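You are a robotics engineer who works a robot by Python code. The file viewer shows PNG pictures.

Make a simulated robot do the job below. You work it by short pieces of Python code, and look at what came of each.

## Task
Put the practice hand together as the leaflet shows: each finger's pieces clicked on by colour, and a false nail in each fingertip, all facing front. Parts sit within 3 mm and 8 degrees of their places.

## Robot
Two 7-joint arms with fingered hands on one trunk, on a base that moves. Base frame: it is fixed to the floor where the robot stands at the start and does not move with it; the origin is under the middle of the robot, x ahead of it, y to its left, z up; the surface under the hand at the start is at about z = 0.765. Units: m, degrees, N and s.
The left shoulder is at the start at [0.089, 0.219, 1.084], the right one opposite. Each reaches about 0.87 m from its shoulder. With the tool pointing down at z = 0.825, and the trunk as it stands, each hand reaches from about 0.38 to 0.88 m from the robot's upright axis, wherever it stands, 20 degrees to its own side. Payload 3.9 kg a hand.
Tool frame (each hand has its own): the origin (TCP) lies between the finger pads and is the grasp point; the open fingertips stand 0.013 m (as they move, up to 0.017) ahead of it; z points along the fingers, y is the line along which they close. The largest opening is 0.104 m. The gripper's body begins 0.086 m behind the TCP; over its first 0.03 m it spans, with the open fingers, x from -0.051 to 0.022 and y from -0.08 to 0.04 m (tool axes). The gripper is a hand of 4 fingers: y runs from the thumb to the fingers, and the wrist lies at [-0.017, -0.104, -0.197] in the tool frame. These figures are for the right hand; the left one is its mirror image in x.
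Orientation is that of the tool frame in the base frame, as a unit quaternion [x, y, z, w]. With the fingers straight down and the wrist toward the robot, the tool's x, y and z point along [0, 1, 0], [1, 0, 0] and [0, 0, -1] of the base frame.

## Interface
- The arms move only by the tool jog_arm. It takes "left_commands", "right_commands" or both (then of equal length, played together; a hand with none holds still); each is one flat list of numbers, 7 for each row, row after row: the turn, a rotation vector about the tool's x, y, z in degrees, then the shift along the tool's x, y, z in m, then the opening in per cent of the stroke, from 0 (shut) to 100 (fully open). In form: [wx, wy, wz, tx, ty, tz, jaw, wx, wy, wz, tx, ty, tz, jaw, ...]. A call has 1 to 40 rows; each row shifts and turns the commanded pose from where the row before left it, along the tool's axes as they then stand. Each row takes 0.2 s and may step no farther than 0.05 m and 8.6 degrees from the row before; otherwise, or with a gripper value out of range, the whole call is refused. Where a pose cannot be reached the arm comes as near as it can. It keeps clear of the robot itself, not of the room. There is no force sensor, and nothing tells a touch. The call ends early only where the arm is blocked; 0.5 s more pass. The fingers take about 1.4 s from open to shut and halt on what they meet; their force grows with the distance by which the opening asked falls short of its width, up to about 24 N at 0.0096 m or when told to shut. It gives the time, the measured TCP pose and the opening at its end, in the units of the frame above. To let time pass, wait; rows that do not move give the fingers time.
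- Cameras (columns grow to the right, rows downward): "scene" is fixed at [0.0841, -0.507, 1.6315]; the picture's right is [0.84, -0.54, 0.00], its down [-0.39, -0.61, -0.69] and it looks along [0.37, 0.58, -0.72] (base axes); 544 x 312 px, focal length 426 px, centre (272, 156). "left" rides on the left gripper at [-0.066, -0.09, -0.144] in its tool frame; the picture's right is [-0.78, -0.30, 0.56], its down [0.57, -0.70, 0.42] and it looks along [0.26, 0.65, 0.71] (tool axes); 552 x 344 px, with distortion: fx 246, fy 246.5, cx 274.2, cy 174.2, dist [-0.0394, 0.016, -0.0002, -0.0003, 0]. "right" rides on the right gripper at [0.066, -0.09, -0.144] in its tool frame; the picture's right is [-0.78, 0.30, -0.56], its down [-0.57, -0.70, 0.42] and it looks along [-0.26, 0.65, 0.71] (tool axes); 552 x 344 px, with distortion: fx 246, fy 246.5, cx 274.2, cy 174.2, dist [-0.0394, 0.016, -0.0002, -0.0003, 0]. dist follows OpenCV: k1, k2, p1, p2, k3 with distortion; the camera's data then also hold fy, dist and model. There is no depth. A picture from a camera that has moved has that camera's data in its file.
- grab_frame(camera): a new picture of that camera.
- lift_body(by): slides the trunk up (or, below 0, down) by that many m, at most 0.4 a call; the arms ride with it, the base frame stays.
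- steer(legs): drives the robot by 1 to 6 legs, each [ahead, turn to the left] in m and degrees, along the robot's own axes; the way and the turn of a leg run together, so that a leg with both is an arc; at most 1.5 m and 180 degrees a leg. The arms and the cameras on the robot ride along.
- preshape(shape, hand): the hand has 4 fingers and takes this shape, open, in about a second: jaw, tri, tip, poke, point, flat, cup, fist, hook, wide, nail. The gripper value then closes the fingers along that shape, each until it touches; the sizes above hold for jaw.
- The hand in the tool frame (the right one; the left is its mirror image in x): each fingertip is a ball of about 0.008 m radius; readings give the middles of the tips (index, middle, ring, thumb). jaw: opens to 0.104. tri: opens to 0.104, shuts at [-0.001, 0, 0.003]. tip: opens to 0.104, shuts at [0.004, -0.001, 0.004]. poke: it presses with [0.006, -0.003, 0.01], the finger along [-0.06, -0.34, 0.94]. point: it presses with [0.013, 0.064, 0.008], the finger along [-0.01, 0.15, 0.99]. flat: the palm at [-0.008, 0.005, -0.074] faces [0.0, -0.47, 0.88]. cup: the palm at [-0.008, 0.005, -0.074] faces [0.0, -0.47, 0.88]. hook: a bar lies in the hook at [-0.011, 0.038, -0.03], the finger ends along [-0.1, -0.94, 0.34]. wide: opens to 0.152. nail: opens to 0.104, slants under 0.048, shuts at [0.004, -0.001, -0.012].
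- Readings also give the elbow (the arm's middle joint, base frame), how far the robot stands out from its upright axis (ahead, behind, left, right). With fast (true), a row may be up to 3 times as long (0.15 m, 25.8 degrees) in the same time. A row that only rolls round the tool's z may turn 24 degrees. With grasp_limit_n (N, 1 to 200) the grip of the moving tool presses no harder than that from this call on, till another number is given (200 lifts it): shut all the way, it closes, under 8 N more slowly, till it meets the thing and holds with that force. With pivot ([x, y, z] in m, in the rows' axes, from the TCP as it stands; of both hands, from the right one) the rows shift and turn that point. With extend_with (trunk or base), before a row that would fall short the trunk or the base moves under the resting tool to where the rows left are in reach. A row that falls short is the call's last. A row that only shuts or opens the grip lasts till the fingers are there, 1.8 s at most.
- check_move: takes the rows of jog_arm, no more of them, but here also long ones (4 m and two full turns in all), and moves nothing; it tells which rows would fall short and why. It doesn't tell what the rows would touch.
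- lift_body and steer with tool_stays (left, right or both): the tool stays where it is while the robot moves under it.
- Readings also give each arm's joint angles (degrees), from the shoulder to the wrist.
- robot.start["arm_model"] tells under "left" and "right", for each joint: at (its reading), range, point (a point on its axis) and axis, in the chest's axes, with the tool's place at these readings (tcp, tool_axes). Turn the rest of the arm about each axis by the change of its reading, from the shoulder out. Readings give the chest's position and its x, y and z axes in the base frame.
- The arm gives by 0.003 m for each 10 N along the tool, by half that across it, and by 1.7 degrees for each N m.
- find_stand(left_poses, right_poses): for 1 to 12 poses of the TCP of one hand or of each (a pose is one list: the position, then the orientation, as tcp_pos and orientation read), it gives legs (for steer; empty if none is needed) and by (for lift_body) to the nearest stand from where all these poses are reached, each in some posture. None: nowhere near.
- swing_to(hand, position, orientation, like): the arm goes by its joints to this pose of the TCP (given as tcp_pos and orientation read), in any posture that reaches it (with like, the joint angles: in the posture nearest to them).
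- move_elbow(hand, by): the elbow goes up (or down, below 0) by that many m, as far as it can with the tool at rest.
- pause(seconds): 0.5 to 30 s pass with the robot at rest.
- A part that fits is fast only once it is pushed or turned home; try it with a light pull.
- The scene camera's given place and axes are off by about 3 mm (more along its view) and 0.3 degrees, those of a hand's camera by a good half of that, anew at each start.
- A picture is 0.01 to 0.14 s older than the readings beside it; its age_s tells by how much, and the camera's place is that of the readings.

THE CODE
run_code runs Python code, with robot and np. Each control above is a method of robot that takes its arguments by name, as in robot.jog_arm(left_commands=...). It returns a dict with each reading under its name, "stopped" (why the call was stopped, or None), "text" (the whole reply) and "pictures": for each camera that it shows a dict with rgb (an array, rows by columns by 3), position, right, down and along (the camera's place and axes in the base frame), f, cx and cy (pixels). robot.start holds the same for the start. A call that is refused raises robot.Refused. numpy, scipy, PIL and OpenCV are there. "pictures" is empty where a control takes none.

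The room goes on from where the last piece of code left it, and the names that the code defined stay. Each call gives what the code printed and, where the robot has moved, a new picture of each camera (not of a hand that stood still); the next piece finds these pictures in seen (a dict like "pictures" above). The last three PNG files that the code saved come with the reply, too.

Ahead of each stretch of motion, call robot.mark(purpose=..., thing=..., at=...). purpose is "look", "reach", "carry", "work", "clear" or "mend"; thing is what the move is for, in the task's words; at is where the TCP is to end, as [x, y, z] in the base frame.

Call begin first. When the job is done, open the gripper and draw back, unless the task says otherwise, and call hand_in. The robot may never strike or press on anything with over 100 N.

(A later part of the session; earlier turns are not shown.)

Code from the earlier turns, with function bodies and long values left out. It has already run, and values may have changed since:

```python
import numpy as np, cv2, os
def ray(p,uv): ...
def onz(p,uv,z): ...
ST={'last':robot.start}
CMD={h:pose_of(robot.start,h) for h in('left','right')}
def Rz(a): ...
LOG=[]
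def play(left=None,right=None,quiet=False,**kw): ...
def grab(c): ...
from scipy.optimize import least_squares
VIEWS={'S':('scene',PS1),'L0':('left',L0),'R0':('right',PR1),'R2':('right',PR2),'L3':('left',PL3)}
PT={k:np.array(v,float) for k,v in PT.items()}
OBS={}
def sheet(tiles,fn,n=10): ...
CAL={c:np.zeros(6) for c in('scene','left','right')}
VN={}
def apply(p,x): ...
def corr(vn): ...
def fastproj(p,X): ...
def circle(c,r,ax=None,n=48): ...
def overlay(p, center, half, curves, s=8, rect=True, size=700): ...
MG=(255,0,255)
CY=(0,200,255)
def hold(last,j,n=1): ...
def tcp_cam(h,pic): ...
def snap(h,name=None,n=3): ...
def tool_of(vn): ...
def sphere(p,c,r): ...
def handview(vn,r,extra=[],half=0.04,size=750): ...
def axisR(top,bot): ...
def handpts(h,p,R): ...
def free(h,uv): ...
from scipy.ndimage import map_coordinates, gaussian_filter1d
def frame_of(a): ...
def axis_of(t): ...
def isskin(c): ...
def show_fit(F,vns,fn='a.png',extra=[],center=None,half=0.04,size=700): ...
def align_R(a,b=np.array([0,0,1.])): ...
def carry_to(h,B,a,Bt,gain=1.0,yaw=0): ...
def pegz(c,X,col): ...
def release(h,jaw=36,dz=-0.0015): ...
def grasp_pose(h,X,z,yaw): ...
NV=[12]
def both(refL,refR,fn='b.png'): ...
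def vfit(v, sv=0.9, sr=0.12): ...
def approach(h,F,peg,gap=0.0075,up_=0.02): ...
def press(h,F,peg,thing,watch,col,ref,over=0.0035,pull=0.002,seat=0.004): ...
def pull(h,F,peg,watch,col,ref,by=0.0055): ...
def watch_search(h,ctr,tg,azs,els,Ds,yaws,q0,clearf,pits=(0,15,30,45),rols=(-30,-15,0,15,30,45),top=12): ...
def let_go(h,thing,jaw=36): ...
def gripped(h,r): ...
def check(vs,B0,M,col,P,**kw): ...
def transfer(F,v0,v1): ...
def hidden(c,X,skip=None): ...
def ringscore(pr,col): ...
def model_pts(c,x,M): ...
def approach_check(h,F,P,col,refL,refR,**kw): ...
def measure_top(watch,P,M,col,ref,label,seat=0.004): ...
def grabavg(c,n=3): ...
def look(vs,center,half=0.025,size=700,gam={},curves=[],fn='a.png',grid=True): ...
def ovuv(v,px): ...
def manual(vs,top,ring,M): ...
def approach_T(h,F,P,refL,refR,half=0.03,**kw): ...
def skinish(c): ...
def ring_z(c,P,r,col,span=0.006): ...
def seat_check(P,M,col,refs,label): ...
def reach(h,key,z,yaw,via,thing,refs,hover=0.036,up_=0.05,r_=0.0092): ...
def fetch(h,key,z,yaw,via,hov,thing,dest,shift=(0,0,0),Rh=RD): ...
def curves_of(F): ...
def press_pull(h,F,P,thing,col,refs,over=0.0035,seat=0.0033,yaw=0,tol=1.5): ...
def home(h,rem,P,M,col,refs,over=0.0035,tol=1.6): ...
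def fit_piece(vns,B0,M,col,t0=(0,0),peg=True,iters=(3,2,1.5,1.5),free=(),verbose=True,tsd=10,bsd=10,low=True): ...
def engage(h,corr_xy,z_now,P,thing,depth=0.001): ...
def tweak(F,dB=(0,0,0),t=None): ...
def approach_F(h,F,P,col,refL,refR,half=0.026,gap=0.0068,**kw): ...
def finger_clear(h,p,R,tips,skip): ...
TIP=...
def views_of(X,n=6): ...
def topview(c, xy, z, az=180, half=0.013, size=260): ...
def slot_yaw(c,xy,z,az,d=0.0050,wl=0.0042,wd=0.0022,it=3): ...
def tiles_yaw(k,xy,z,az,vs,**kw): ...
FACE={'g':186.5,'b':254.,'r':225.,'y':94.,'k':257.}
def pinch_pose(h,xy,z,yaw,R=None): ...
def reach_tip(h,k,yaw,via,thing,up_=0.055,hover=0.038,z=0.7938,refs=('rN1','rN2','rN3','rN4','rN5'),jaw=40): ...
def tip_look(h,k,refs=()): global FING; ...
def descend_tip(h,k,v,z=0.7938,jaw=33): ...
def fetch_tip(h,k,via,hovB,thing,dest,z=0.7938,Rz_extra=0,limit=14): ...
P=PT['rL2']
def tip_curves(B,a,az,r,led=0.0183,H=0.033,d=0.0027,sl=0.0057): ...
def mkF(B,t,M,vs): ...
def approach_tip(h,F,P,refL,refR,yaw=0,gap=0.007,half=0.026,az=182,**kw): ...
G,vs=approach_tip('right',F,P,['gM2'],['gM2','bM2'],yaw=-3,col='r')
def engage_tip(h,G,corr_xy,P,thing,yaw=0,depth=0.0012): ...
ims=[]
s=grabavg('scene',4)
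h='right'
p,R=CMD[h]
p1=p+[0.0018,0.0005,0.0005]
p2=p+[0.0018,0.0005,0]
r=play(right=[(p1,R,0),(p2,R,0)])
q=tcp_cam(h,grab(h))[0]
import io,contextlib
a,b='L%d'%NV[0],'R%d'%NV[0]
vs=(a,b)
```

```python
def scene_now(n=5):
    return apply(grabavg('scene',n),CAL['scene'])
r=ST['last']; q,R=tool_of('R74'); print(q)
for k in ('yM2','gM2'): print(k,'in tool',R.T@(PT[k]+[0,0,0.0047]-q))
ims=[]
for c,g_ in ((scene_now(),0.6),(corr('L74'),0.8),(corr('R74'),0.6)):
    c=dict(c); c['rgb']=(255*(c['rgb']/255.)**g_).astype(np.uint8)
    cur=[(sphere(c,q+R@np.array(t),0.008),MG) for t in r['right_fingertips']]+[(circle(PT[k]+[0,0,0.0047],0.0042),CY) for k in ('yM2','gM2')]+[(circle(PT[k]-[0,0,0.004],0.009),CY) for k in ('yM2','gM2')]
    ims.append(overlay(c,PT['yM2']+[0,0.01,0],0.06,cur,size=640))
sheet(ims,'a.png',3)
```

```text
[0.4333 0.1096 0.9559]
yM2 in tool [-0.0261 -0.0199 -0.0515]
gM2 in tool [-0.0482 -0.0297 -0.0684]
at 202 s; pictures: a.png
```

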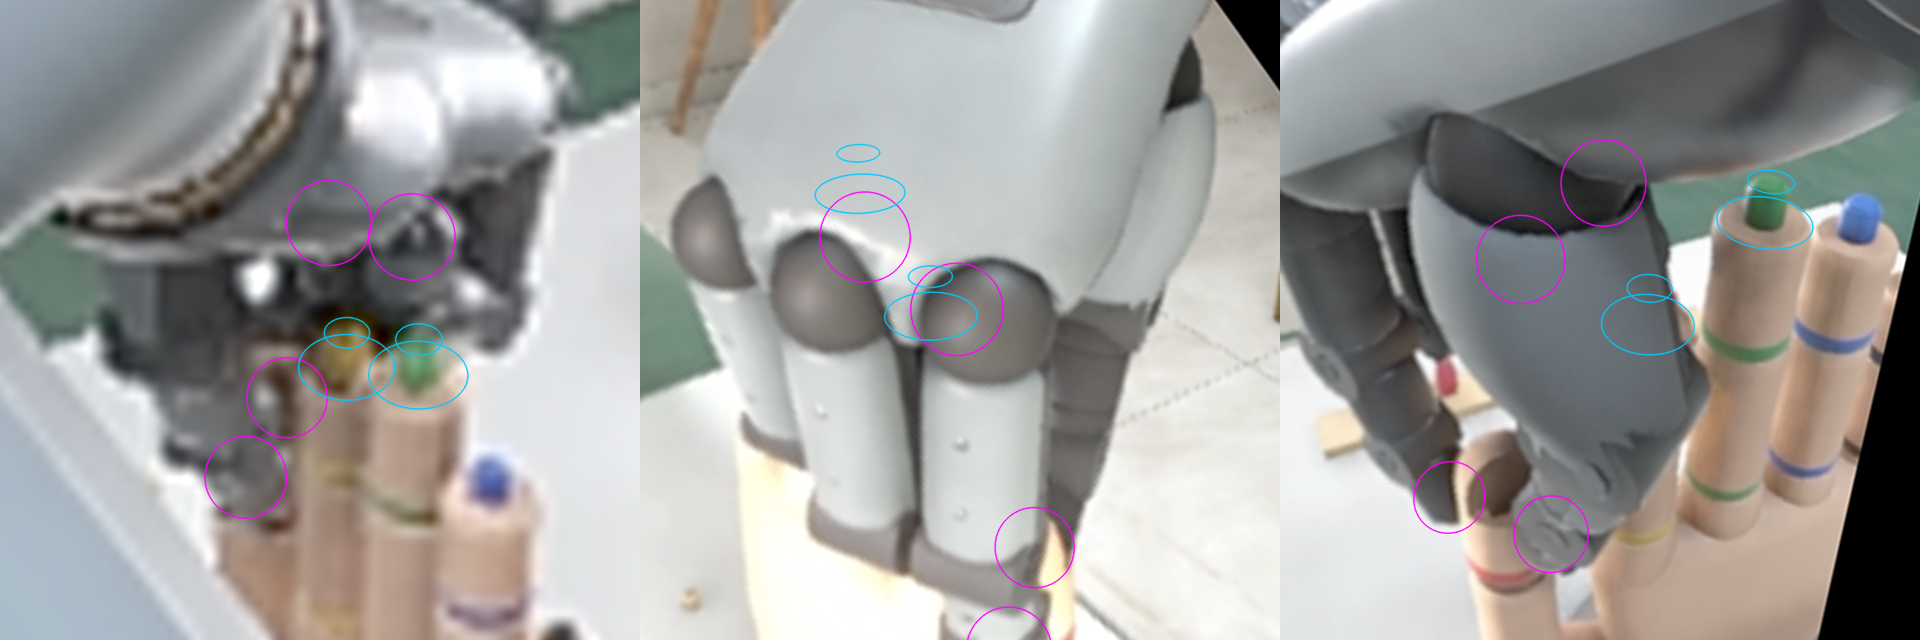

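```python
for v in ('L71','L72','L73','L74','R71','R72','R73','R74'):
    z,w,n=ring_z(corr(v),P+[0,0,0.004],0.0097,'r',span=0.008); print(v,round((z-P[2]+0.0013)*1000,1),w,n, tool_of(v)[0].round(4))
ims=[]
for v in ('R71','R72','R73','R74','L71','L72','L73','L74'):
    c=dict(corr(v)); 
    if v[0]=='R': c['rgb']=(255*(c['rgb']/255.)**0.7).astype(np.uint8)
    else: c['rgb']=(255*(c['rgb']/255.)**2.0).astype(np.uint8)
    ims.append(overlay(c,P+[0,0,0.008],0.026,[],size=470))
sheet(ims,'a.png',4)
```

```text
L71 5.6 0.0088 6 [0.5412 0.1527 0.9788]
L72 6.1 0.0077 14 [0.5414 0.1523 0.9789]
L73 6.1 0.007 17 [0.5411 0.1522 0.9792]
L74 3.5 0.0064 14 [0.5408 0.1528 0.9785]
R71 11.3 0.0013000000000000002 10 [0.4317 0.1099 0.9618]
R72 10.0 0.0021000000000000003 9 [0.4325 0.1081 0.9583]
R73 5.9 0.0054 16 [0.4313 0.1087 0.9566]
R74 6.0 0.0056 16 [0.4333 0.1096 0.9559]
at 202 s; pictures: a.png
```

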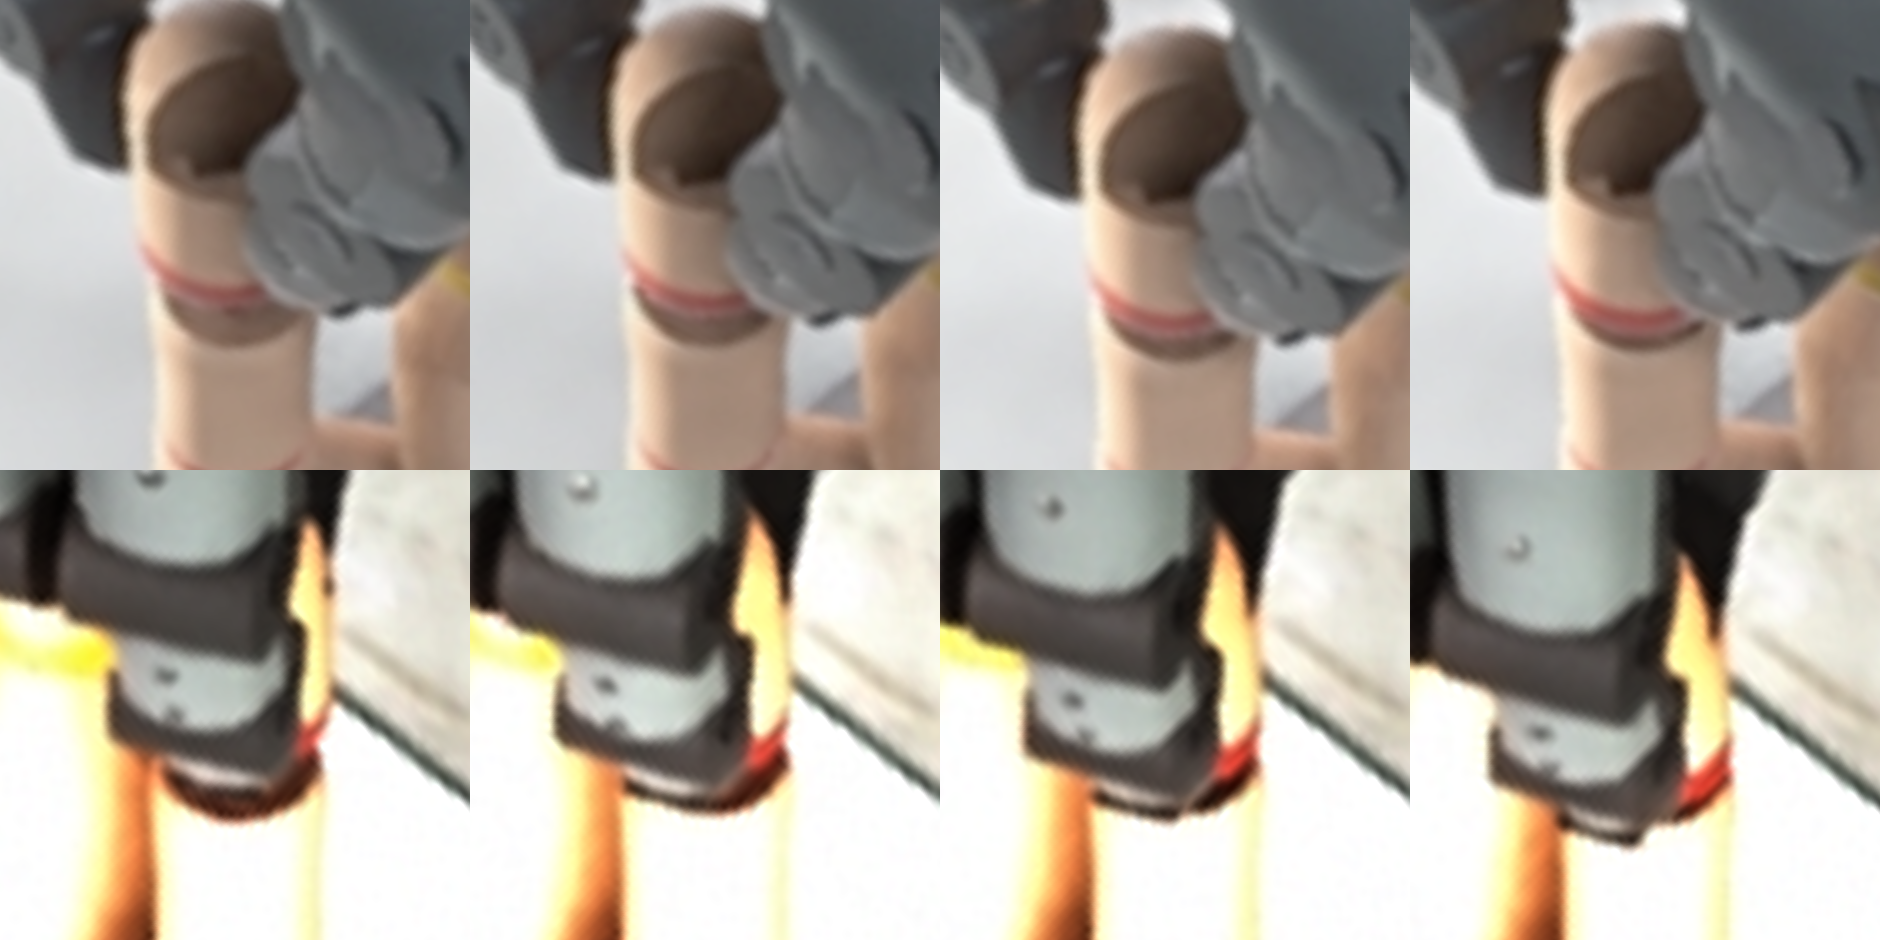

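```python
c=dict(corr('R74')); c['rgb']=(255*np.clip(c['rgb']/190.,0,1)**0.55).astype(np.uint8)
B=P+[0,0,-0.0015]; ims=[overlay(c,B+[0,0,0.017],0.018,[],size=480)]
for az in (172,182,192):
    ims.append(overlay(c,B+[0,0,0.017],0.018,tip_curves(B,np.array([0,0,1.]),az,0.0097),size=480))
sheet(ims,'a.png',4)
for r in LOG:
    if 'right_fingertips' in r and r['right_width']<0.025: print(r['clock'],r['right_tcp_pos'],r['right_fingertips'])
```

```text
91.9 [0.3544, -0.103, 0.8009] [[0.0076, 0.0133, 0.0037], [-0.0107, 0.0079, 0.0037], [-0.0305, -0.0072, -0.0552], [0.0, -0.0154, 0.0032]]
95.2 [0.4377, -0.0037, 0.9758] [[0.0076, 0.0133, 0.0037], [-0.0112, 0.0074, 0.0043], [-0.03, -0.0048, -0.0644], [-0.0008, -0.013, 0.0017]]
96.3 [0.4289, 0.0033, 0.9622] [[0.0076, 0.0133, 0.0037], [-0.0112, 0.0074, 0.0043], [-0.03, -0.0036, -0.0633], [0.0002, -0.0135, 0.0021]]
97.8 [0.428, 0.0035, 0.9516] [[0.0076, 0.0133, 0.0037], [-0.0112, 0.0074, 0.0043], [-0.03, -0.0036, -0.0633], [0.0001, -0.0135, 0.0024]]
98.6 [0.4282, 0.0037, 0.952] [[0.0076, 0.0133, 0.0037], [-0.0112, 0.0074, 0.0043], [-0.03, -0.0036, -0.0633], [0.0, -0.0147, 0.0017]]
106.6 [0.3672, -0.0702, 0.7965] [[0.0082, 0.009, 0.005], [-0.011, 0.0068, 0.0042], [-0.0297, -0.0071, -0.0548], [-0.0014, -0.017, 0.003]]
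109.9 [0.4347, -0.0024, 1.0011] [[0.0069, 0.0093, 0.0052], [-0.0117, 0.0061, 0.0035], [-0.0304, -0.0038, -0.0637], [0.0001, -0.018, 0.0029]]
111.1 [0.4322, 0.0045, 0.9883] [[0.0069, 0.0081, 0.0051], [-0.0117, 0.0061, 0.0035], [-0.0304, -0.0038, -0.0637], [0.0001, -0.018, 0.0029]]
112.7 [0.4321, 0.0029, 0.9841] [[0.0069, 0.0081, 0.0051], [-0.0115, 0.0072, 0.0041], [-0.0304, -0.0038, -0.0637], [-0.0013, -0.0157, 0.0028]]
114.0 [0.4334, -0.0011, 0.9945] [[0.0069, 0.0081, 0.0051], [-0.0115, 0.0072, 0.0041], [-0.0304, -0.0038, -0.0637], [-0.0013, -0.0157, 0.0028]]
115.0 [0.4323, 0.0072, 0.9871] [[0.0069, 0.0081, 0.0051], [-0.0115, 0.0072, 0.0041], [-0.0304, -0.0038, -0.0637], [-0.0003, -0.0155, 0.0032]]
116.2 [0.4308, 0.0059, 0.9831] [[0.0069, 0.0081, 0.0051], [-0.0115, 0.0072, 0.0041], [-0.0304, -0.0038, -0.0637], [-0.0003, -0.0155, 0.0032]]
117.3 [0.4301, 0.0039, 0.9777] [[0.0069, 0.0081, 0.0051], [-0.0115, 0.0072, 0.0041], [-0.0304, -0.0038, -0.0637], [-0.0003, -0.0155, 0.0032]]
118.0 [0.4302, 0.0062, 0.9798] [[0.0069, 0.0081, 0.0051], [-0.0115, 0.0072, 0.0041], [-0.0304, -0.0038, -0.0637], [-0.0003, -0.0155, 0.0032]]
126.7 [0.5278, -0.0266, 0.8007] [[0.0081, 0.0102, 0.0045], [-0.0108, 0.0071, 0.0052], [-0.0295, -0.0072, -0.054], [-0.0001, -0.02, 0.002]]
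130.8 [0.432, 0.0271, 1.0237] [[0.007, 0.0079, 0.0048], [-0.0117, 0.0071, 0.0041], [-0.0301, -0.0033, -0.0635], [-0.0008, -0.0185, 0.0031]]
132.2 [0.4325, 0.0317, 1.0101] [[0.007, 0.0079, 0.0048], [-0.0117, 0.0071, 0.0041], [-0.0301, -0.0033, -0.0635], [-0.0008, -0.0185, 0.0031]]
133.6 [0.4319, 0.0291, 1.0027] [[0.007, 0.0079, 0.0048], [-0.0117, 0.0071, 0.0041], [-0.0301, -0.0033, -0.0635], [-0.0008, -0.0185, 0.0031]]
134.5 [0.4315, 0.0306, 0.9996] [[0.007, 0.0079, 0.0048], [-0.0107, 0.0082, 0.0024], [-0.0301, -0.0033, -0.0635], [-0.0008, -0.0185, 0.0031]]
135.2 [0.4312, 0.0302, 0.9989] [[0.007, 0.0079, 0.0048], [-0.0107, 0.0082, 0.0024], [-0.0301, -0.0033, -0.0635], [-0.0008, -0.0185, 0.0031]]
144.5 [0.6381, -0.1904, 0.8029] [[0.0073, 0.0162, 0.0034], [-0.0105, 0.0099, 0.004], [-0.0299, -0.0068, -0.0557], [-0.0001, -0.013, 0.0019]]
148.9 [0.4299, 0.0543, 1.0402] [[0.008, 0.0162, 0.0028], [-0.0111, 0.0096, 0.003], [-0.0303, -0.0036, -0.0639], [-0.0004, -0.0117, 0.0018]]
150.3 [0.4264, 0.0518, 1.0172] [[0.008, 0.0162, 0.0028], [-0.0111, 0.0088, 0.0043], [-0.0303, -0.0036, -0.0639], [0.0005, -0.0114, 0.0029]]
151.6 [0.4247, 0.0519, 1.0151] [[0.008, 0.0162, 0.0028], [-0.0109, 0.0076, 0.0036], [-0.0303, -0.0036, -0.0639], [0.0016, -0.0122, 0.0028]]
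153.0 [0.425, 0.0516, 1.0156] [[0.008, 0.0162, 0.0028], [-0.0109, 0.0076, 0.0036], [-0.0303, -0.0036, -0.0639], [0.0006, -0.012, 0.0016]]
153.9 [0.4255, 0.052, 1.0166] [[0.008, 0.0162, 0.0028], [-0.0115, 0.0083, 0.0043], [-0.0303, -0.0036, -0.0639], [0.0006, -0.012, 0.0016]]
155.0 [0.4245, 0.0544, 1.0162] [[0.0076, 0.0148, 0.0034], [-0.0109, 0.0083, 0.0031], [-0.0303, -0.0036, -0.0639], [0.0002, -0.0129, 0.003]]
157.7 [0.4258, 0.0505, 1.0189] [[0.0076, 0.0154, 0.0031], [-0.0107, 0.0077, 0.0036], [-0.0303, -0.0036, -0.0639], [0.0007, -0.0118, 0.002]]
158.9 [0.4274, 0.0485, 1.0168] [[0.0076, 0.0154, 0.0031], [-0.0107, 0.0077, 0.0036], [-0.0303, -0.0036, -0.0639], [0.0007, -0.0118, 0.002]]
160.2 [0.4267, 0.0503, 1.0108] [[0.0076, 0.0154, 0.0031], [-0.0107, 0.0077, 0.0036], [-0.0303, -0.0036, -0.0639], [0.0007, -0.0118, 0.002]]
161.1 [0.427, 0.0511, 1.0076] [[0.0076, 0.0154, 0.0031], [-0.0107, 0.0077, 0.0036], [-0.0303, -0.0036, -0.0639], [0.0007, -0.0118, 0.002]]
161.8 [0.4272, 0.0497, 1.0079] [[0.0076, 0.0154, 0.0031], [-0.0107, 0.0077, 0.0036], [-0.0303, -0.0036, -0.0639], [-0.0001, -0.0132, 0.0014]]
174.5 [0.3805, -0.1744, 0.7977] [[0.0084, 0.0111, 0.003], [-0.0109, -0.0041, -0.0512], [-0.03, -0.007, -0.0591], [-0.0025, -0.0167, 0.0021]]
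178.9 [0.4342, 0.0812, 1.0179] [[0.0085, 0.0119, 0.0033], [-0.0111, -0.002, -0.0584], [-0.0298, -0.0042, -0.0643], [0.0003, -0.016, 0.002]]
180.2 [0.4275, 0.0748, 1.0028] [[0.0085, 0.0119, 0.0033], [-0.0111, -0.002, -0.0584], [-0.0298, -0.0042, -0.0643], [0.0012, -0.0156, 0.0024]]
181.4 [0.4279, 0.0749, 0.9977] [[0.0085, 0.0119, 0.0033], [-0.0111, -0.002, -0.0584], [-0.0298, -0.0042, -0.0643], [0.0, -0.0149, 0.0012]]
182.4 [0.4269, 0.0763, 0.9946] [[0.0085, 0.0119, 0.0033], [-0.0111, -0.002, -0.0584], [-0.0298, -0.0042, -0.0643], [0.0, -0.0149, 0.0012]]
183.0 [0.4273, 0.0763, 0.9931] [[0.0072, 0.0125, 0.0042], [-0.0111, -0.002, -0.0584], [-0.0298, -0.0042, -0.0643], [0.0, -0.0149, 0.0012]]
192.5 [0.5583, -0.2152, 0.7967] [[0.0085, 0.01, 0.0039], [-0.0105, -0.0033, -0.0515], [-0.0307, -0.0067, -0.0589], [-0.0012, -0.0173, 0.0021]]
197.8 [0.434, 0.1136, 0.9764] [[0.0085, 0.01, 0.0039], [-0.0105, -0.0022, -0.0581], [-0.0299, -0.004, -0.0648], [-0.0001, -0.0162, 0.0023]]
198.9 [0.4302, 0.11, 0.9602] [[0.0085, 0.01, 0.0039], [-0.0105, -0.0022, -0.0581], [-0.0299, -0.004, -0.0648], [-0.0001, -0.0162, 0.0023]]
200.3 [0.4321, 0.1096, 0.9585] [[0.0085, 0.01, 0.0039], [-0.0105, -0.0022, -0.0581], [-0.0299, -0.004, -0.0648], [-0.0001, -0.0162, 0.0023]]
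200.7 [0.4333, 0.1092, 0.9573] [[0.0085, 0.01, 0.0039], [-0.0105, -0.0022, -0.0581], [-0.0299, -0.004, -0.0648], [-0.0001, -0.0162, 0.0023]]
201.9 [0.4325, 0.1087, 0.9556] [[0.0074, 0.0091, 0.005], [-0.0105, -0.0022, -0.0581], [-0.0305, -0.0045, -0.0659], [0.0, -0.0164, 0.0025]]
at 202 s; pictures: a.png
```

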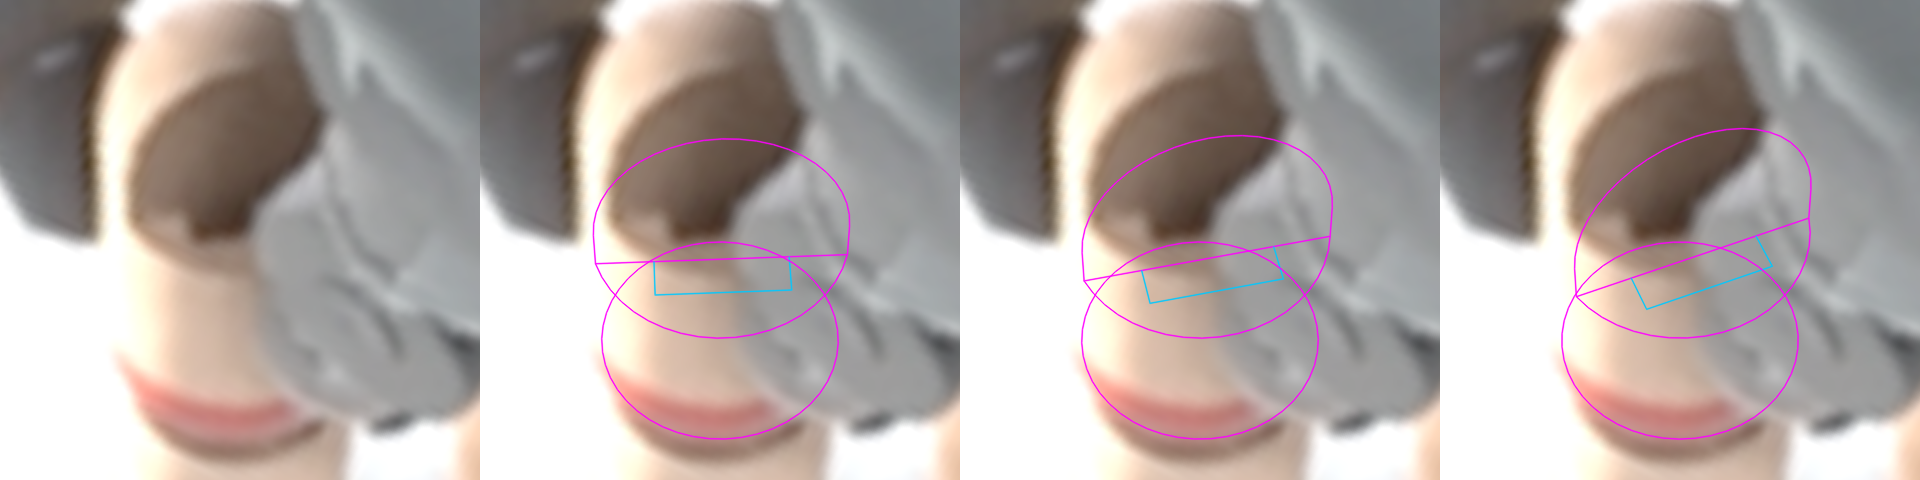

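```python
ims=[]
def toolview(v,half=0.026,size=470,g_=0.55,cur=[],ctr=(0.004,-0.002,0.0)):
    # virtual camera fixed in the tool frame (tool assumed upright)
    q,R=tool_of(v); c=dict(corr(v)); c['rgb']=(255*np.clip(c['rgb']/200.,0,1)**g_).astype(np.uint8)
    return overlay(c,q+R@np.array(ctr),half,cur,size=size)
q,R=tool_of('R69'); B69=np.r_[TIP['r'],0.7812]; print(R.T@(B69-q),FACE['r'])
ims=[toolview('R69'),toolview('R70'),toolview('R72'),toolview('R74')]
ims+=[toolview('R69',cur=tip_curves(B69,np.array([0,0,1.]),FACE['r'],0.0097))]
for v in ('R70','R72','R74'):
    q2,R2=tool_of(v); B=q2+R2@(R.T@(B69-q)); az=FACE['r']+np.degrees(np.arctan2((R2@R.T)[1,0],(R2@R.T)[0,0])); print(v,B-P,az)
    ims.append(toolview(v,cur=tip_curves(B,np.array([0,0,1.]),az,0.0097)))
sheet(ims,'a.png',4)
```

```text
[ 0.0044 -0.0016  0.0149] 228.0
R70 [0.0044 0.0072 0.0224] 182.20552744239004
R72 [0.0033 0.0015 0.0042] 176.47519068883224
R74 [0.0041 0.003  0.0017] 176.65148259631724
at 202 s; pictures: a.png
```

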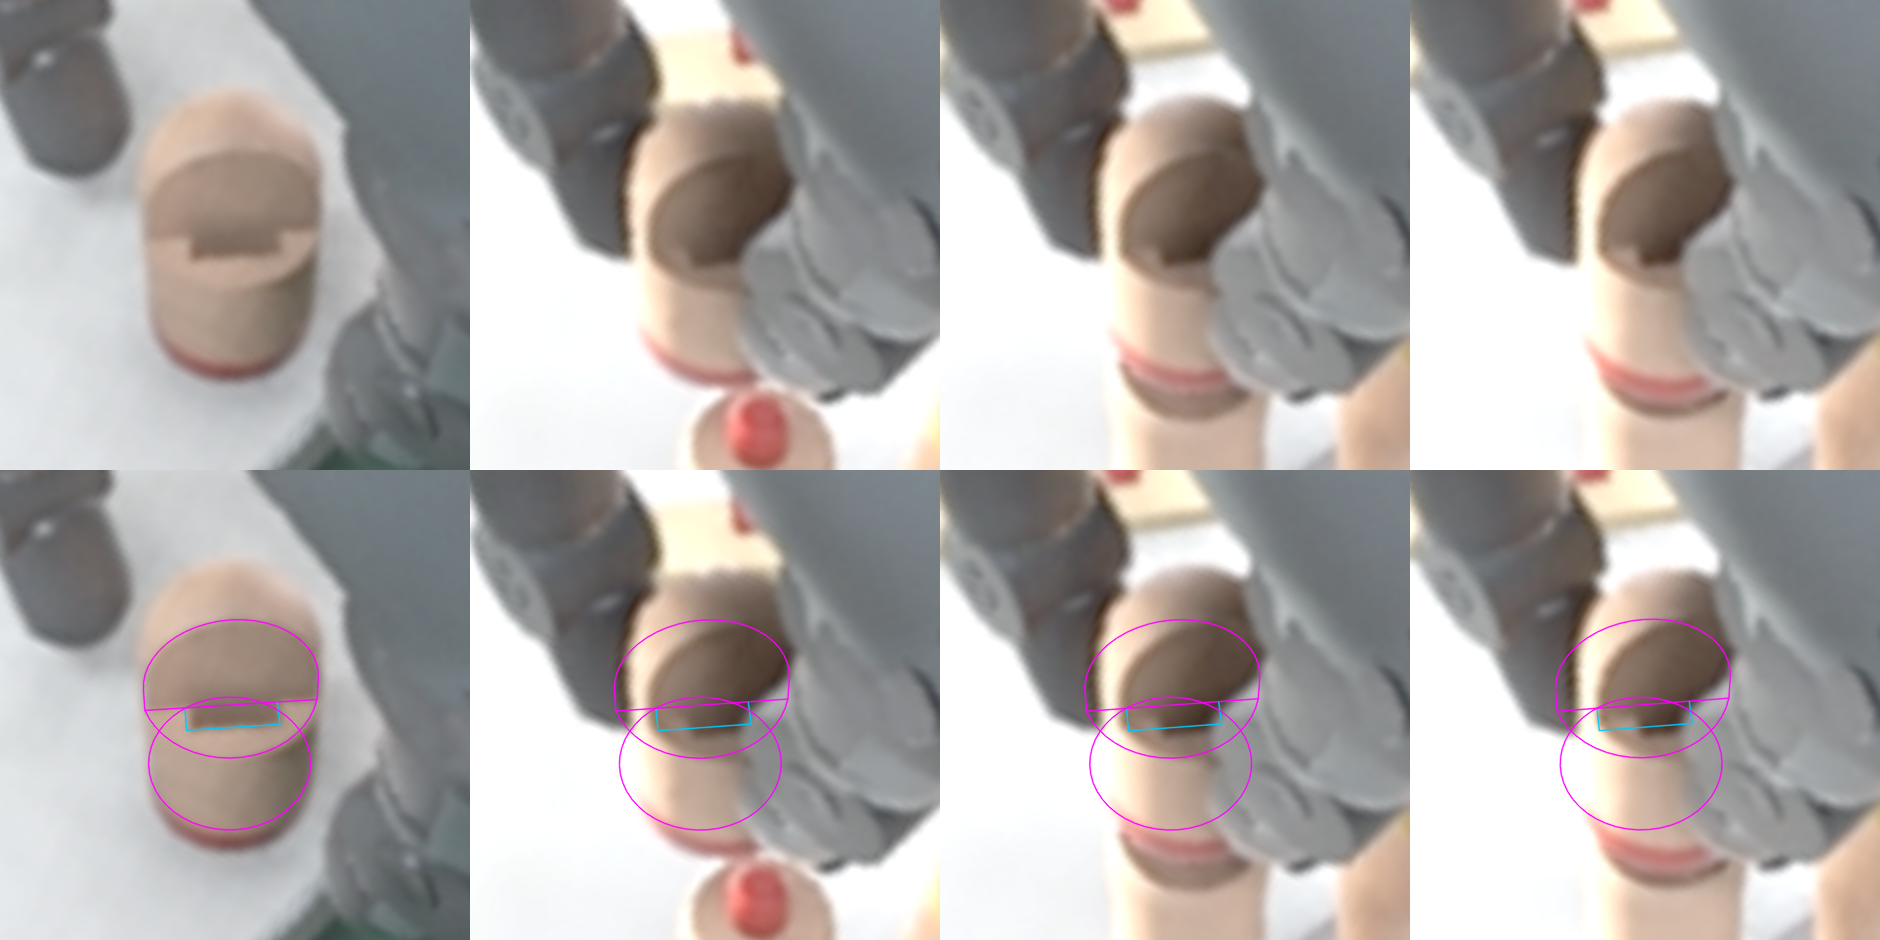

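```python
def flat_pts(B,az,S,ts):
    r,d,H,k,led=S; Fr=Rz(az); w=np.sqrt(r*r-d*d); hc=H-r*k
    Pn=[];Nn=[]
    for t in ts:
        x=np.radians(t)
        if 0<=t<=180: Pn.append([d,w*np.cos(x),hc+k*w*np.sin(x)])
        elif t<0: Pn.append([d,w,hc+np.radians(t)*w])
        else: Pn.append([d,-w,hc-np.radians(t-180)*w])
    return np.array(B)+np.array(Pn)@Fr.T
def edge_meas(c,X,Xc,W=3,sign=1,thr=2):
    img=np.log(c['rgb'].astype(float).mean(2)+5); uv=fastproj(c,X); cc=fastproj(c,Xc[None])[0]; tn=np.gradient(uv,axis=0); out=[]
    for i in range(len(uv)):
        n=np.array([tn[i,1],-tn[i,0]]); n/=np.linalg.norm(n); n*=np.sign(n@(uv[i]-cc))
        s=np.arange(-W-2,W+2.01,0.1); q=uv[i]+s[:,None]*n
        pr=np.exp(map_coordinates(img,[q[:,1],q[:,0]],order=3)); g=sign*gaussian_filter1d(pr,3,order=1)*10
        j=20+np.argmax(g[20:-20]*np.exp(-.5*(s[20:-20]/W)**2))
        if g[j]>thr and 20<j<len(s)-21: out.append((i,q[j],n,g[j]))
    return out
def fit_flat(v,B0,az0,S,ts,free=(),sign=1,verbose=True,its=(3,2,1.5)):
    c=corr(v); S=list(S); vv=np.array(B0)-c['position']; vv/=np.linalg.norm(vv); e1=np.cross(vv,[0,0,1.]); e1/=np.linalg.norm(e1); e2=np.cross(vv,e1)
    x=np.r_[0,0,az0,[S[i]*(1 if i==3 else 1000) for i in free]]
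    def un(x):
        SS=list(S)
        for j,i in enumerate(free): SS[i]=x[3+j]/(1 if i==3 else 1000)
        return np.array(B0)+(x[0]*e1+x[1]*e2)/1000,x[2],SS
    for W in its:
        B,az,SS=un(x); X=flat_pts(B,az,SS,ts); m=edge_meas(c,X,B+[0,0,0.022],W,sign)
        def f(y):
            uv=fastproj(c,flat_pts(*un(y),ts)); return np.array([(uv[i]-q)@n/0.2 for i,q,n,g in m])
        s=least_squares(f,x,loss='cauchy'); x=s.x
    B,az,SS=un(x); sd=np.sqrt(np.diag(np.linalg.inv(s.jac.T@s.jac)))
    if verbose: print(v,'az',round(az,1),'sd',sd.round(2),'S',np.round(SS,4),'n',len(m),'med',np.median(np.abs(s.fun)).round(2),x[:2].round(1))
    cur=[(flat_pts(B,az,SS,ts),MG)]
    for i,q,n,g in m: o,d=ray(c,q); cur.append((circle(o+d*0.2,0.00012,frame_of(d),8),(0,255,0)))
    cc=dict(c); cc['rgb']=(255*np.clip(c['rgb']/220.,0,1)**0.6).astype(np.uint8)
    return B,az,SS,overlay(cc,B+[0,0,0.018],0.018,cur,size=470)
S0=[0.0097,0.0027,0.033,1.15,0.0183]
B,az,S1,im=fit_flat('R69',B69,228,S0,np.arange(-10,191,5),free=(0,3)); ims=[im]
for v,a0 in (('R70',192),('R72',186),('R74',186)):
    q2,R2=tool_of(v); Bv=q2+R2@(R.T@(B-q)+[-0.0015,0,0])
    for tsel in (np.arange(60,196,5),):
        o=fit_flat(v,Bv,a0,S1,tsel)
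    ims.append(o[3])
sheet(ims,'a.png',4)
```

```text
R69 az 229.8 sd [0.06 0.05 0.65 0.05 0.04] S [0.01   0.0027 0.033  1.0937 0.0183] n 41 med 0.11 [0.1 0. ]
R70 az 186.0 sd [0.13 0.05 1.1 ] S [0.01   0.0027 0.033  1.0937 0.0183] n 28 med 0.25 [2.1 1. ]
R72 az 179.9 sd [0.12 0.05 1.08] S [0.01   0.0027 0.033  1.0937 0.0183] n 26 med 0.15 [2.2 0.9]
R74 az 182.5 sd [0.14 0.06 1.2 ] S [0.01   0.0027 0.033  1.0937 0.0183] n 27 med 0.3 [2.8 0.4]
at 202 s; pictures: a.png
```

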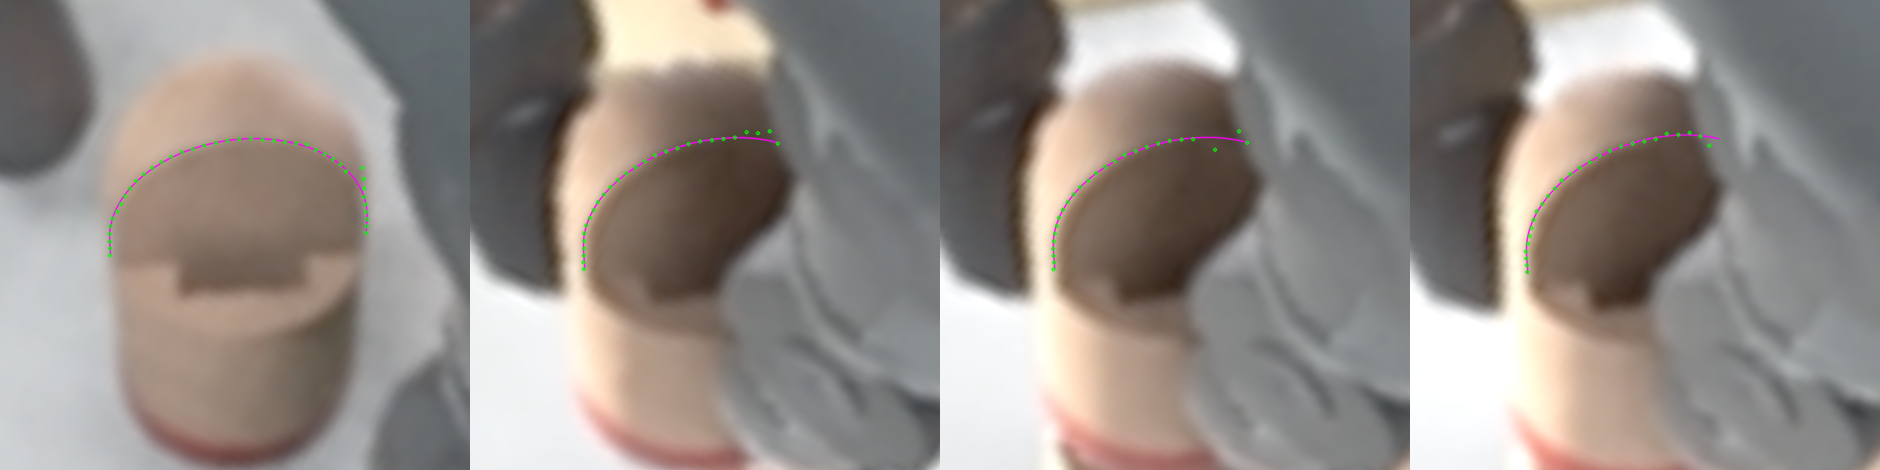

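```python
def track(A,Bi,uv,uv1=None,win=7):
    a=cv2.GaussianBlur(A.astype(np.float32),(0,0),0.6); b=cv2.GaussianBlur(Bi.astype(np.float32),(0,0),0.6)
    g=np.arange(-win,win+.1,1.); U,V=np.meshgrid(g,g); w=np.exp(-(U**2+V**2)/(2*(win*0.6)**2)).ravel()
    sm=lambda im,c:np.stack([map_coordinates(im[...,k],[V.ravel()+c[1],U.ravel()+c[0]],order=3,prefilter=False) for k in range(3)],1)
    T=sm(a,uv); nrm=lambda x:(x-(x*w[:,None]).sum(0)/w.sum())/np.sqrt((((x-(x*w[:,None]).sum(0)/w.sum())**2)*w[:,None]).sum())
    T=nrm(T); s=least_squares(lambda c:((nrm(sm(b,c))-T)*np.sqrt(w)[:,None]).ravel(),uv if uv1 is None else uv1,diff_step=None,x_scale=1,jac='3-point')
    return s.x,2*s.cost
def relpose(va,vb,X,verbose=True,win=7):
    ca=corr(va); cb=corr(vb); X=np.array(X); ua=fastproj(ca,X); ub=fastproj(cb,X); ob=[];keep=[]
    for i in range(len(X)):
        u,c_=track(ca['rgb'],cb['rgb'],ua[i],ub[i],win)
        if c_<0.25: ob.append(u); keep.append(i)
    ob=np.array(ob); X=X[keep]
    s=least_squares(lambda x:np.r_[((fastproj(apply(VIEWS[vb][1],CAL[VIEWS[vb][0]]+x),X)-ob)/0.12).ravel(),x/[1,1,1,.12,.12,.12]],np.zeros(6),loss='cauchy')
    VN[vb]=s.x
    if verbose: print(vb,'n',len(X),'med',np.median(np.abs(s.fun)).round(2),s.x.round(2),tool_of(vb)[0].round(4))
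c=corr('R72')
mats=[onz(c,np.array(u)/2.4,0.785) for u in [(96,464),(266,401),(390,355),(484,321),(468,467),(355,530),(201,619),(262,490),(585,280),(515,178),(648,405)]]
Xs=mats+[PT['gM2'],PT['bM2'],PT['gL2']+[-0.009,0,0],PT['bL2']+[-0.009,0,0],PT['gH']+[-0.009,0,0],PT['bH']+[-0.009,0,0],PT['rH']+[-0.009,0,0]]
print(tool_of('R72')[0].round(4))
for v in ('R71','R73','R74'): relpose('R72',v,Xs)
for v in ('R70','R71','R72','R73','R74'):
    a=VIEWS['R72'][1]['rgb']; b=VIEWS[v][1]['rgb']; out=[]
    for u in [(640,530),(595,548),(640,470),(625,590)]:
        uv=np.array(u)/2.4; out.append((track(a,b,uv,win=5)[0]-uv).round(2).tolist())
    print(v,out)
```

```text
[0.4325 0.1081 0.9583]
R71 n 17 med 0.69 [-0.68 -0.06  0.46 -0.03  0.15 -0.04] [0.4322 0.1097 0.961 ]
R73 n 18 med 0.42 [ 0.75 -1.22  0.48 -0.17  0.22 -0.02] [0.4327 0.1085 0.9574]
R74 n 18 med 0.6 [ 0.01  0.14  1.6  -0.09  0.08 -0.02] [0.4343 0.1087 0.9551]
R70 [[-0.2, -0.06], [2.05, -3.02], [0.01, -0.07], [0.05, 0.12]]
R71 [[-0.06, 0.32], [0.42, 1.43], [0.02, -0.06], [0.0, 0.03]]
R72 [[0.0, 0.0], [0.0, 0.0], [0.0, 0.0], [0.0, 0.0]]
R73 [[0.36, 0.12], [0.0, 0.51], [-0.01, 0.04], [-0.05, 0.23]]
R74 [[1.02, 1.05], [-0.35, 0.95], [-0.31, 1.32], [-0.04, 0.27]]
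at 202 s; pictures: none, as the robot has not moved
```

```python
h='right'; p,R=CMD[h]
robot.mark(purpose='work',thing='red fingertip',at=(p+[-0.0024,0.0014,0.003]).tolist())
r=play(right=[(p+[-0.0010,0.0007,0.002],R,0),(p+[-0.0024,0.0014,0.0022],R,0),(p+[-0.0024,0.0014,0.0015],R,0)]); print(r['right_fingertips'])
def views2(ref='R72',refL='L72'):
    NV[0]+=1; a,b='L%d'%NV[0],'R%d'%NV[0]
    with contextlib.redirect_stdout(io.StringIO()): snap('left',a); snap('right',b)
    return a,b
vs=views2(); relpose('R72',vs[1],Xs); print('cmd',CMD[h][0])
def two(vl,center,half=0.026,size=470,cur=[],fn='a.png'):
    ims=[]
    for v in vl:
        c=dict(corr(v))
        c['rgb']=(255*(c['rgb']/255.)**(0.7 if v[0]=='R' else 2.0)).astype(np.uint8)
        ims.append(overlay(c,center,half,cur,size=size))
    sheet(ims,fn,min(4,len(ims)))
two(['R74',vs[1],'L74',vs[0]],P+[0,0,0.008])
```

```text
right pos [0.432  0.1087 0.956 ] err mm [ 2.9 -3.3  6.6] rot err [-0.4 -0.   0.3] w 0.0115 q [65.4, 30.8, -70.6, 112.5, 37.4, -78.2, 67.4]
stopped: None clock 202.9
[[0.0081, 0.0091, 0.0041], [-0.0105, -0.0022, -0.0581], [-0.0305, -0.0045, -0.0659], [-0.0004, -0.0155, 0.0016]]
R76 n 18 med 0.43 [-0.59 -0.94  1.52 -0.09  0.06 -0.04] [0.4337 0.1087 0.9555]
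cmd [0.4291 0.112  0.9494]
at 203 s; pictures: scene, a.png
```

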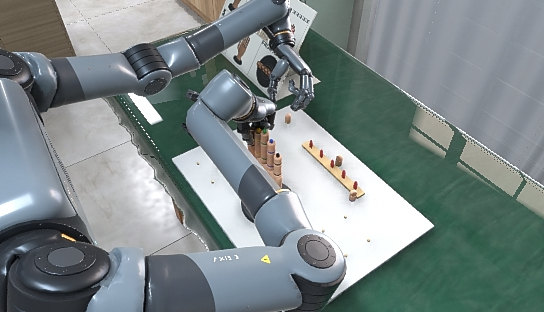

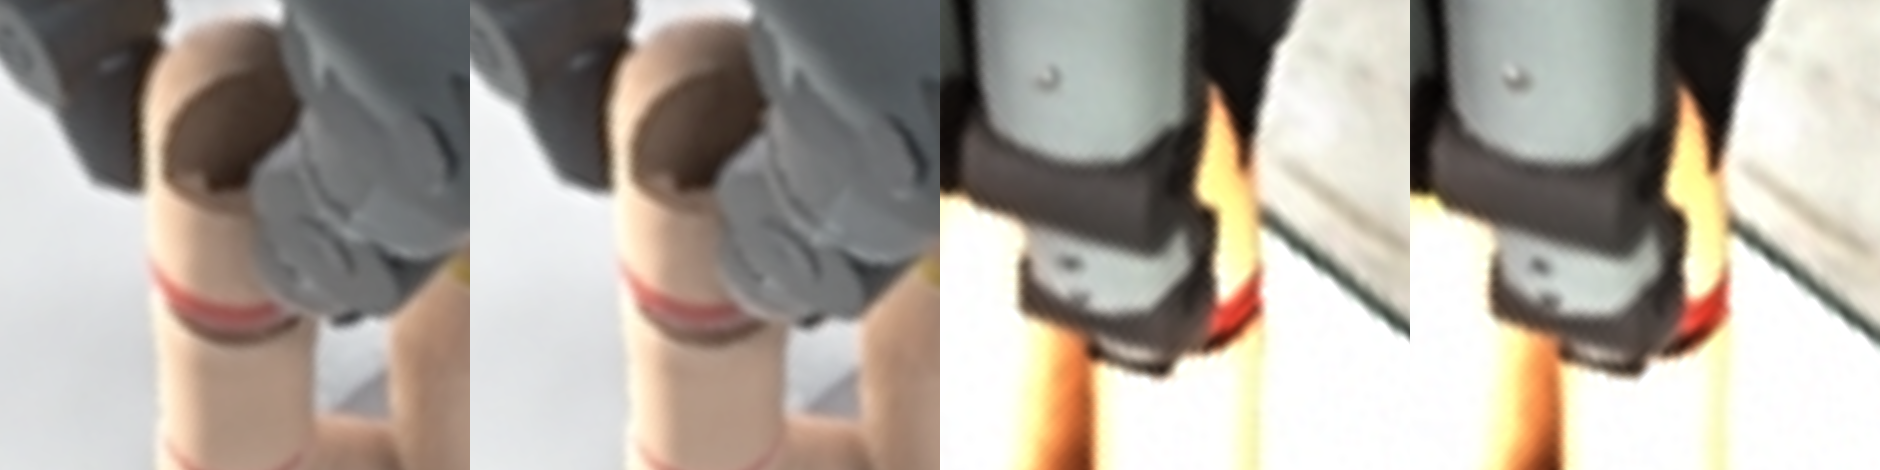

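```python
h='right'; p,R=CMD[h]; off=np.array([0.004,-0.0025,0])
c0=np.array([0.4303,0.1104,0.9562]); ax=c0+R@off; R2=Rz(14)@R; c1=ax-R2@off
robot.mark(purpose='mend',thing='red fingertip',at=c1.tolist())
pe=np.array([0.4316,0.1106,0.9565])
mid=lambda t:(ax-(Rz(14*t)@R)@off+(pe-c0)*(1-t),Rz(14*t)@R,19)
r=play(right=[((p+pe)/2,R,0),(pe,R,0),(pe,R,19)]+[mid(t) for t in (0.3,0.7,1.0)]); print(r['right_fingertips'])
vs=views2(); print('cmd',CMD[h][0]); relpose('R72',vs[1],Xs)
two(['R76',vs[1],'L76',vs[0]],P+[0,0,0.008])
```

```text
right pos [0.4302 0.1103 0.9565] err mm [-0.6 -1.1  0.3] rot err [-0.  -0.1  0.1] w 0.0169 q [66.0, 34.7, -70.2, 113.4, 43.9, -68.6, 53.9]
stopped: None clock 205.2
[[0.0082, 0.0123, 0.0047], [-0.0105, -0.0022, -0.0581], [-0.0305, -0.0045, -0.0659], [0.0005, -0.0174, 0.0022]]
cmd [0.4308 0.1114 0.9562]
code111:5: RuntimeWarning: invalid value encountered in divide
  T=sm(a,uv); nrm=lambda x:(x-(x*w[:,None]).sum(0)/w.sum())/np.sqrt((((x-(x*w[:,None]).sum(0)/w.sum())**2)*w[:,None]).sum())
Traceback (most recent call last):
  File "code113", line 7, in <module>
    vs=views2(); print('cmd',CMD[h][0]); relpose('R72',vs[1],Xs)
                                         ~~~~~~~^^^^^^^^^^^^^^^^
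  File "code111", line 11, in relpose
    u,c_=track(ca['rgb'],cb['rgb'],ua[i],ub[i],win)
         ~~~~~^^^^^^^^^^^^^^^^^^^^^^^^^^^^^^^^^^^^^
  File "code111", line 6, in track
    T=nrm(T); s=least_squares(lambda c:((nrm(sm(b,c))-T)*np.sqrt(w)[:,None]).ravel(),uv if uv1 is None else uv1,diff_step=None,x_scale=1,jac='3-point')
                ~~~~~~~~~~~~~^^^^^^^^^^^^^^^^^^^^^^^^^^^^^^^^^^^^^^^^^^^^^^^^^^^^^^^^^^^^^^^^^^^^^^^^^^^^^^^^^^^^^^^^^^^^^^^^^^^^^^^^^^^^^^^^^^^^^^^^^^
ValueError: array must not contain infs or NaNs
at 205 s; pictures: scene, right
```

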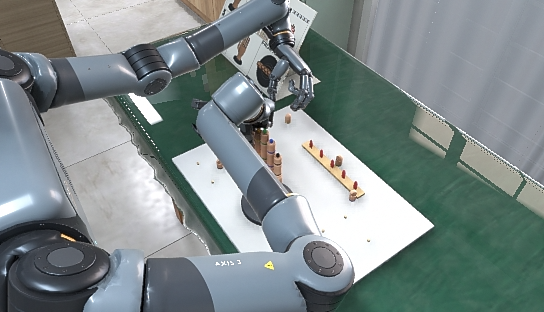

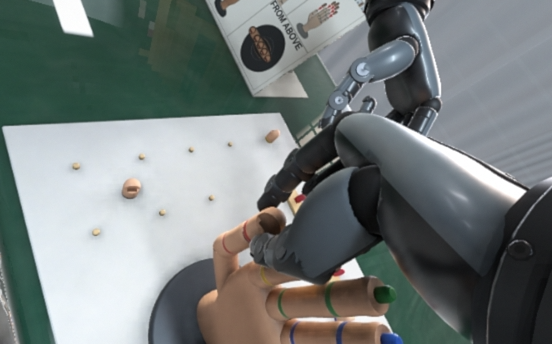

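```python
def relpose(va,vb,X,verbose=True,win=7):
    ca=corr(va); cb=corr(vb); X=np.array(X); ua=fastproj(ca,X); ub=fastproj(cb,X); ob=[];keep=[]; H,W=ca['rgb'].shape[:2]
    for i in range(len(X)):
        if min(ua[i].min(),ub[i].min())<win+2 or max(ua[i,0],ub[i,0])>W-win-3 or max(ua[i,1],ub[i,1])>H-win-3: continue
        try: u,c_=track(ca['rgb'],cb['rgb'],ua[i],ub[i],win)
        except Exception: continue
        if c_<0.25: ob.append(u); keep.append(i)
    ob=np.array(ob); X=X[keep]
    s=least_squares(lambda x:np.r_[((fastproj(apply(VIEWS[vb][1],CAL[VIEWS[vb][0]]+x),X)-ob)/0.2).ravel(),x/[1,1,1,.12,.12,.12]],np.zeros(6),loss='cauchy')
    VN[vb]=s.x
    if verbose: print(vb,'n',len(X),'med',np.median(np.abs(s.fun)).round(2),s.x.round(2),tool_of(vb)[0].round(4))
relpose('R72',vs[1],Xs)
two(['R76',vs[1],'L76',vs[0]],P+[0,0,0.008])
o=fit_flat(vs[1],P+[0,0,0.0015],182,S1,np.arange(70,196,5)); sheet([o[3]],'b.png',1); print(o[0]-P)
```

```text
R77 n 13 med 0.73 [-0.1  -0.31  1.15 -0.01  0.04  0.  ] [0.4317 0.1089 0.9554]
R77 az 193.0 sd [0.11 0.04 0.97] S [0.01   0.0027 0.033  1.0937 0.0183] n 26 med 0.22 [1.4 0.5]
[-0.0003 -0.0014  0.0012]
at 205 s; pictures: a.png, b.png
```

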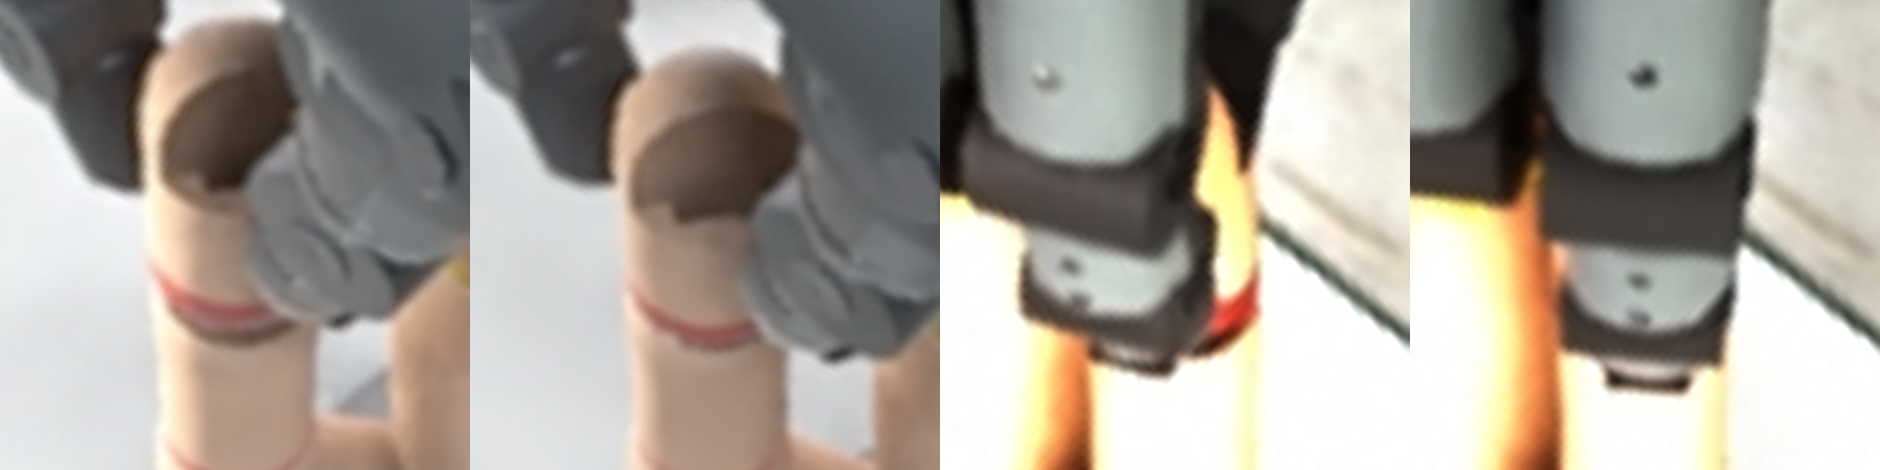

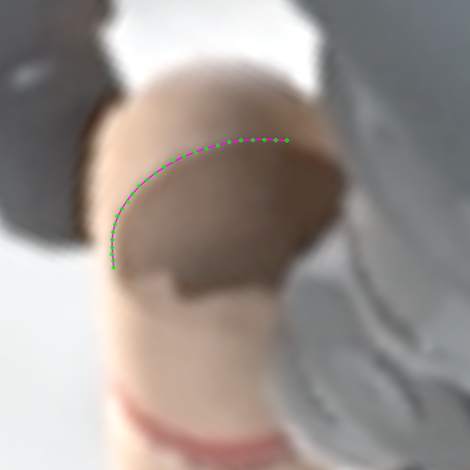

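```python
h='right'; p,R=CMD[h]; ax=p+R@off
at=lambda a,j,dz=0:(ax-(Rz(a)@R)@off+[0,0,dz],Rz(a)@R,j)
robot.mark(purpose='mend',thing='red fingertip',at=at(6,0)[0].tolist())
r=play(right=[at(0,27),at(3,27,-0.0005),at(6,27,-0.001)]); print(r['right_fingertips'])
r=play(right=[at(6,0,-0.001)],grasp_limit_n=14); print(r['right_fingertips'])
vs=views2(); print('cmd',CMD[h][0]); relpose('R77',vs[1],Xs)
o=fit_flat(vs[1],P+[0,0,0.0005],190,S1,np.arange(70,196,5)); print(o[0]-P)
t=tiles_yaw('r',P,P[2]-0.0025+0.0195,182,['R77',vs[1]])
sheet([o[3]]+[cv2.resize(x,(470,470)) for x in t],'b.png',3)
```

```text
right pos [0.4309 0.1102 0.956 ] err mm [-0.  -1.7  0.8] rot err [-0.  -0.1  0.1] w 0.0263 q [66.3, 35.7, -69.8, 112.9, 47.7, -65.1, 46.8]
stopped: None clock 206.7
[[0.0094, 0.0214, 0.0044], [-0.0109, -0.0025, -0.0458], [-0.0301, -0.006, -0.0539], [-0.0009, -0.0236, 0.0031]]
right pos [0.4297 0.1103 0.954 ] err mm [-1.2 -1.6 -1.2] rot err [-0.1 -0.1 -0. ] w 0.0126 q [66.3, 35.6, -69.8, 112.9, 47.6, -65.1, 46.9]
stopped: None clock 208.2
[[0.0082, 0.011, 0.004], [-0.0107, -0.0026, -0.0512], [-0.0301, -0.0063, -0.0585], [-0.002, -0.0167, 0.0023]]
cmd [0.4309 0.1119 0.9552]
R78 n 15 med 0.76 [ 0.05  0.13  0.02 -0.07  0.11  0.03] [0.4315 0.1099 0.9546]
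R78 az 204.3 sd [0.13 0.05 1.09] S [0.01   0.0027 0.033  1.0937 0.0183] n 26 med 0.34 [ 0.9 -1.5]
[ 0.0014 -0.0006  0.0013]
at 208 s; pictures: scene, right, b.png
```

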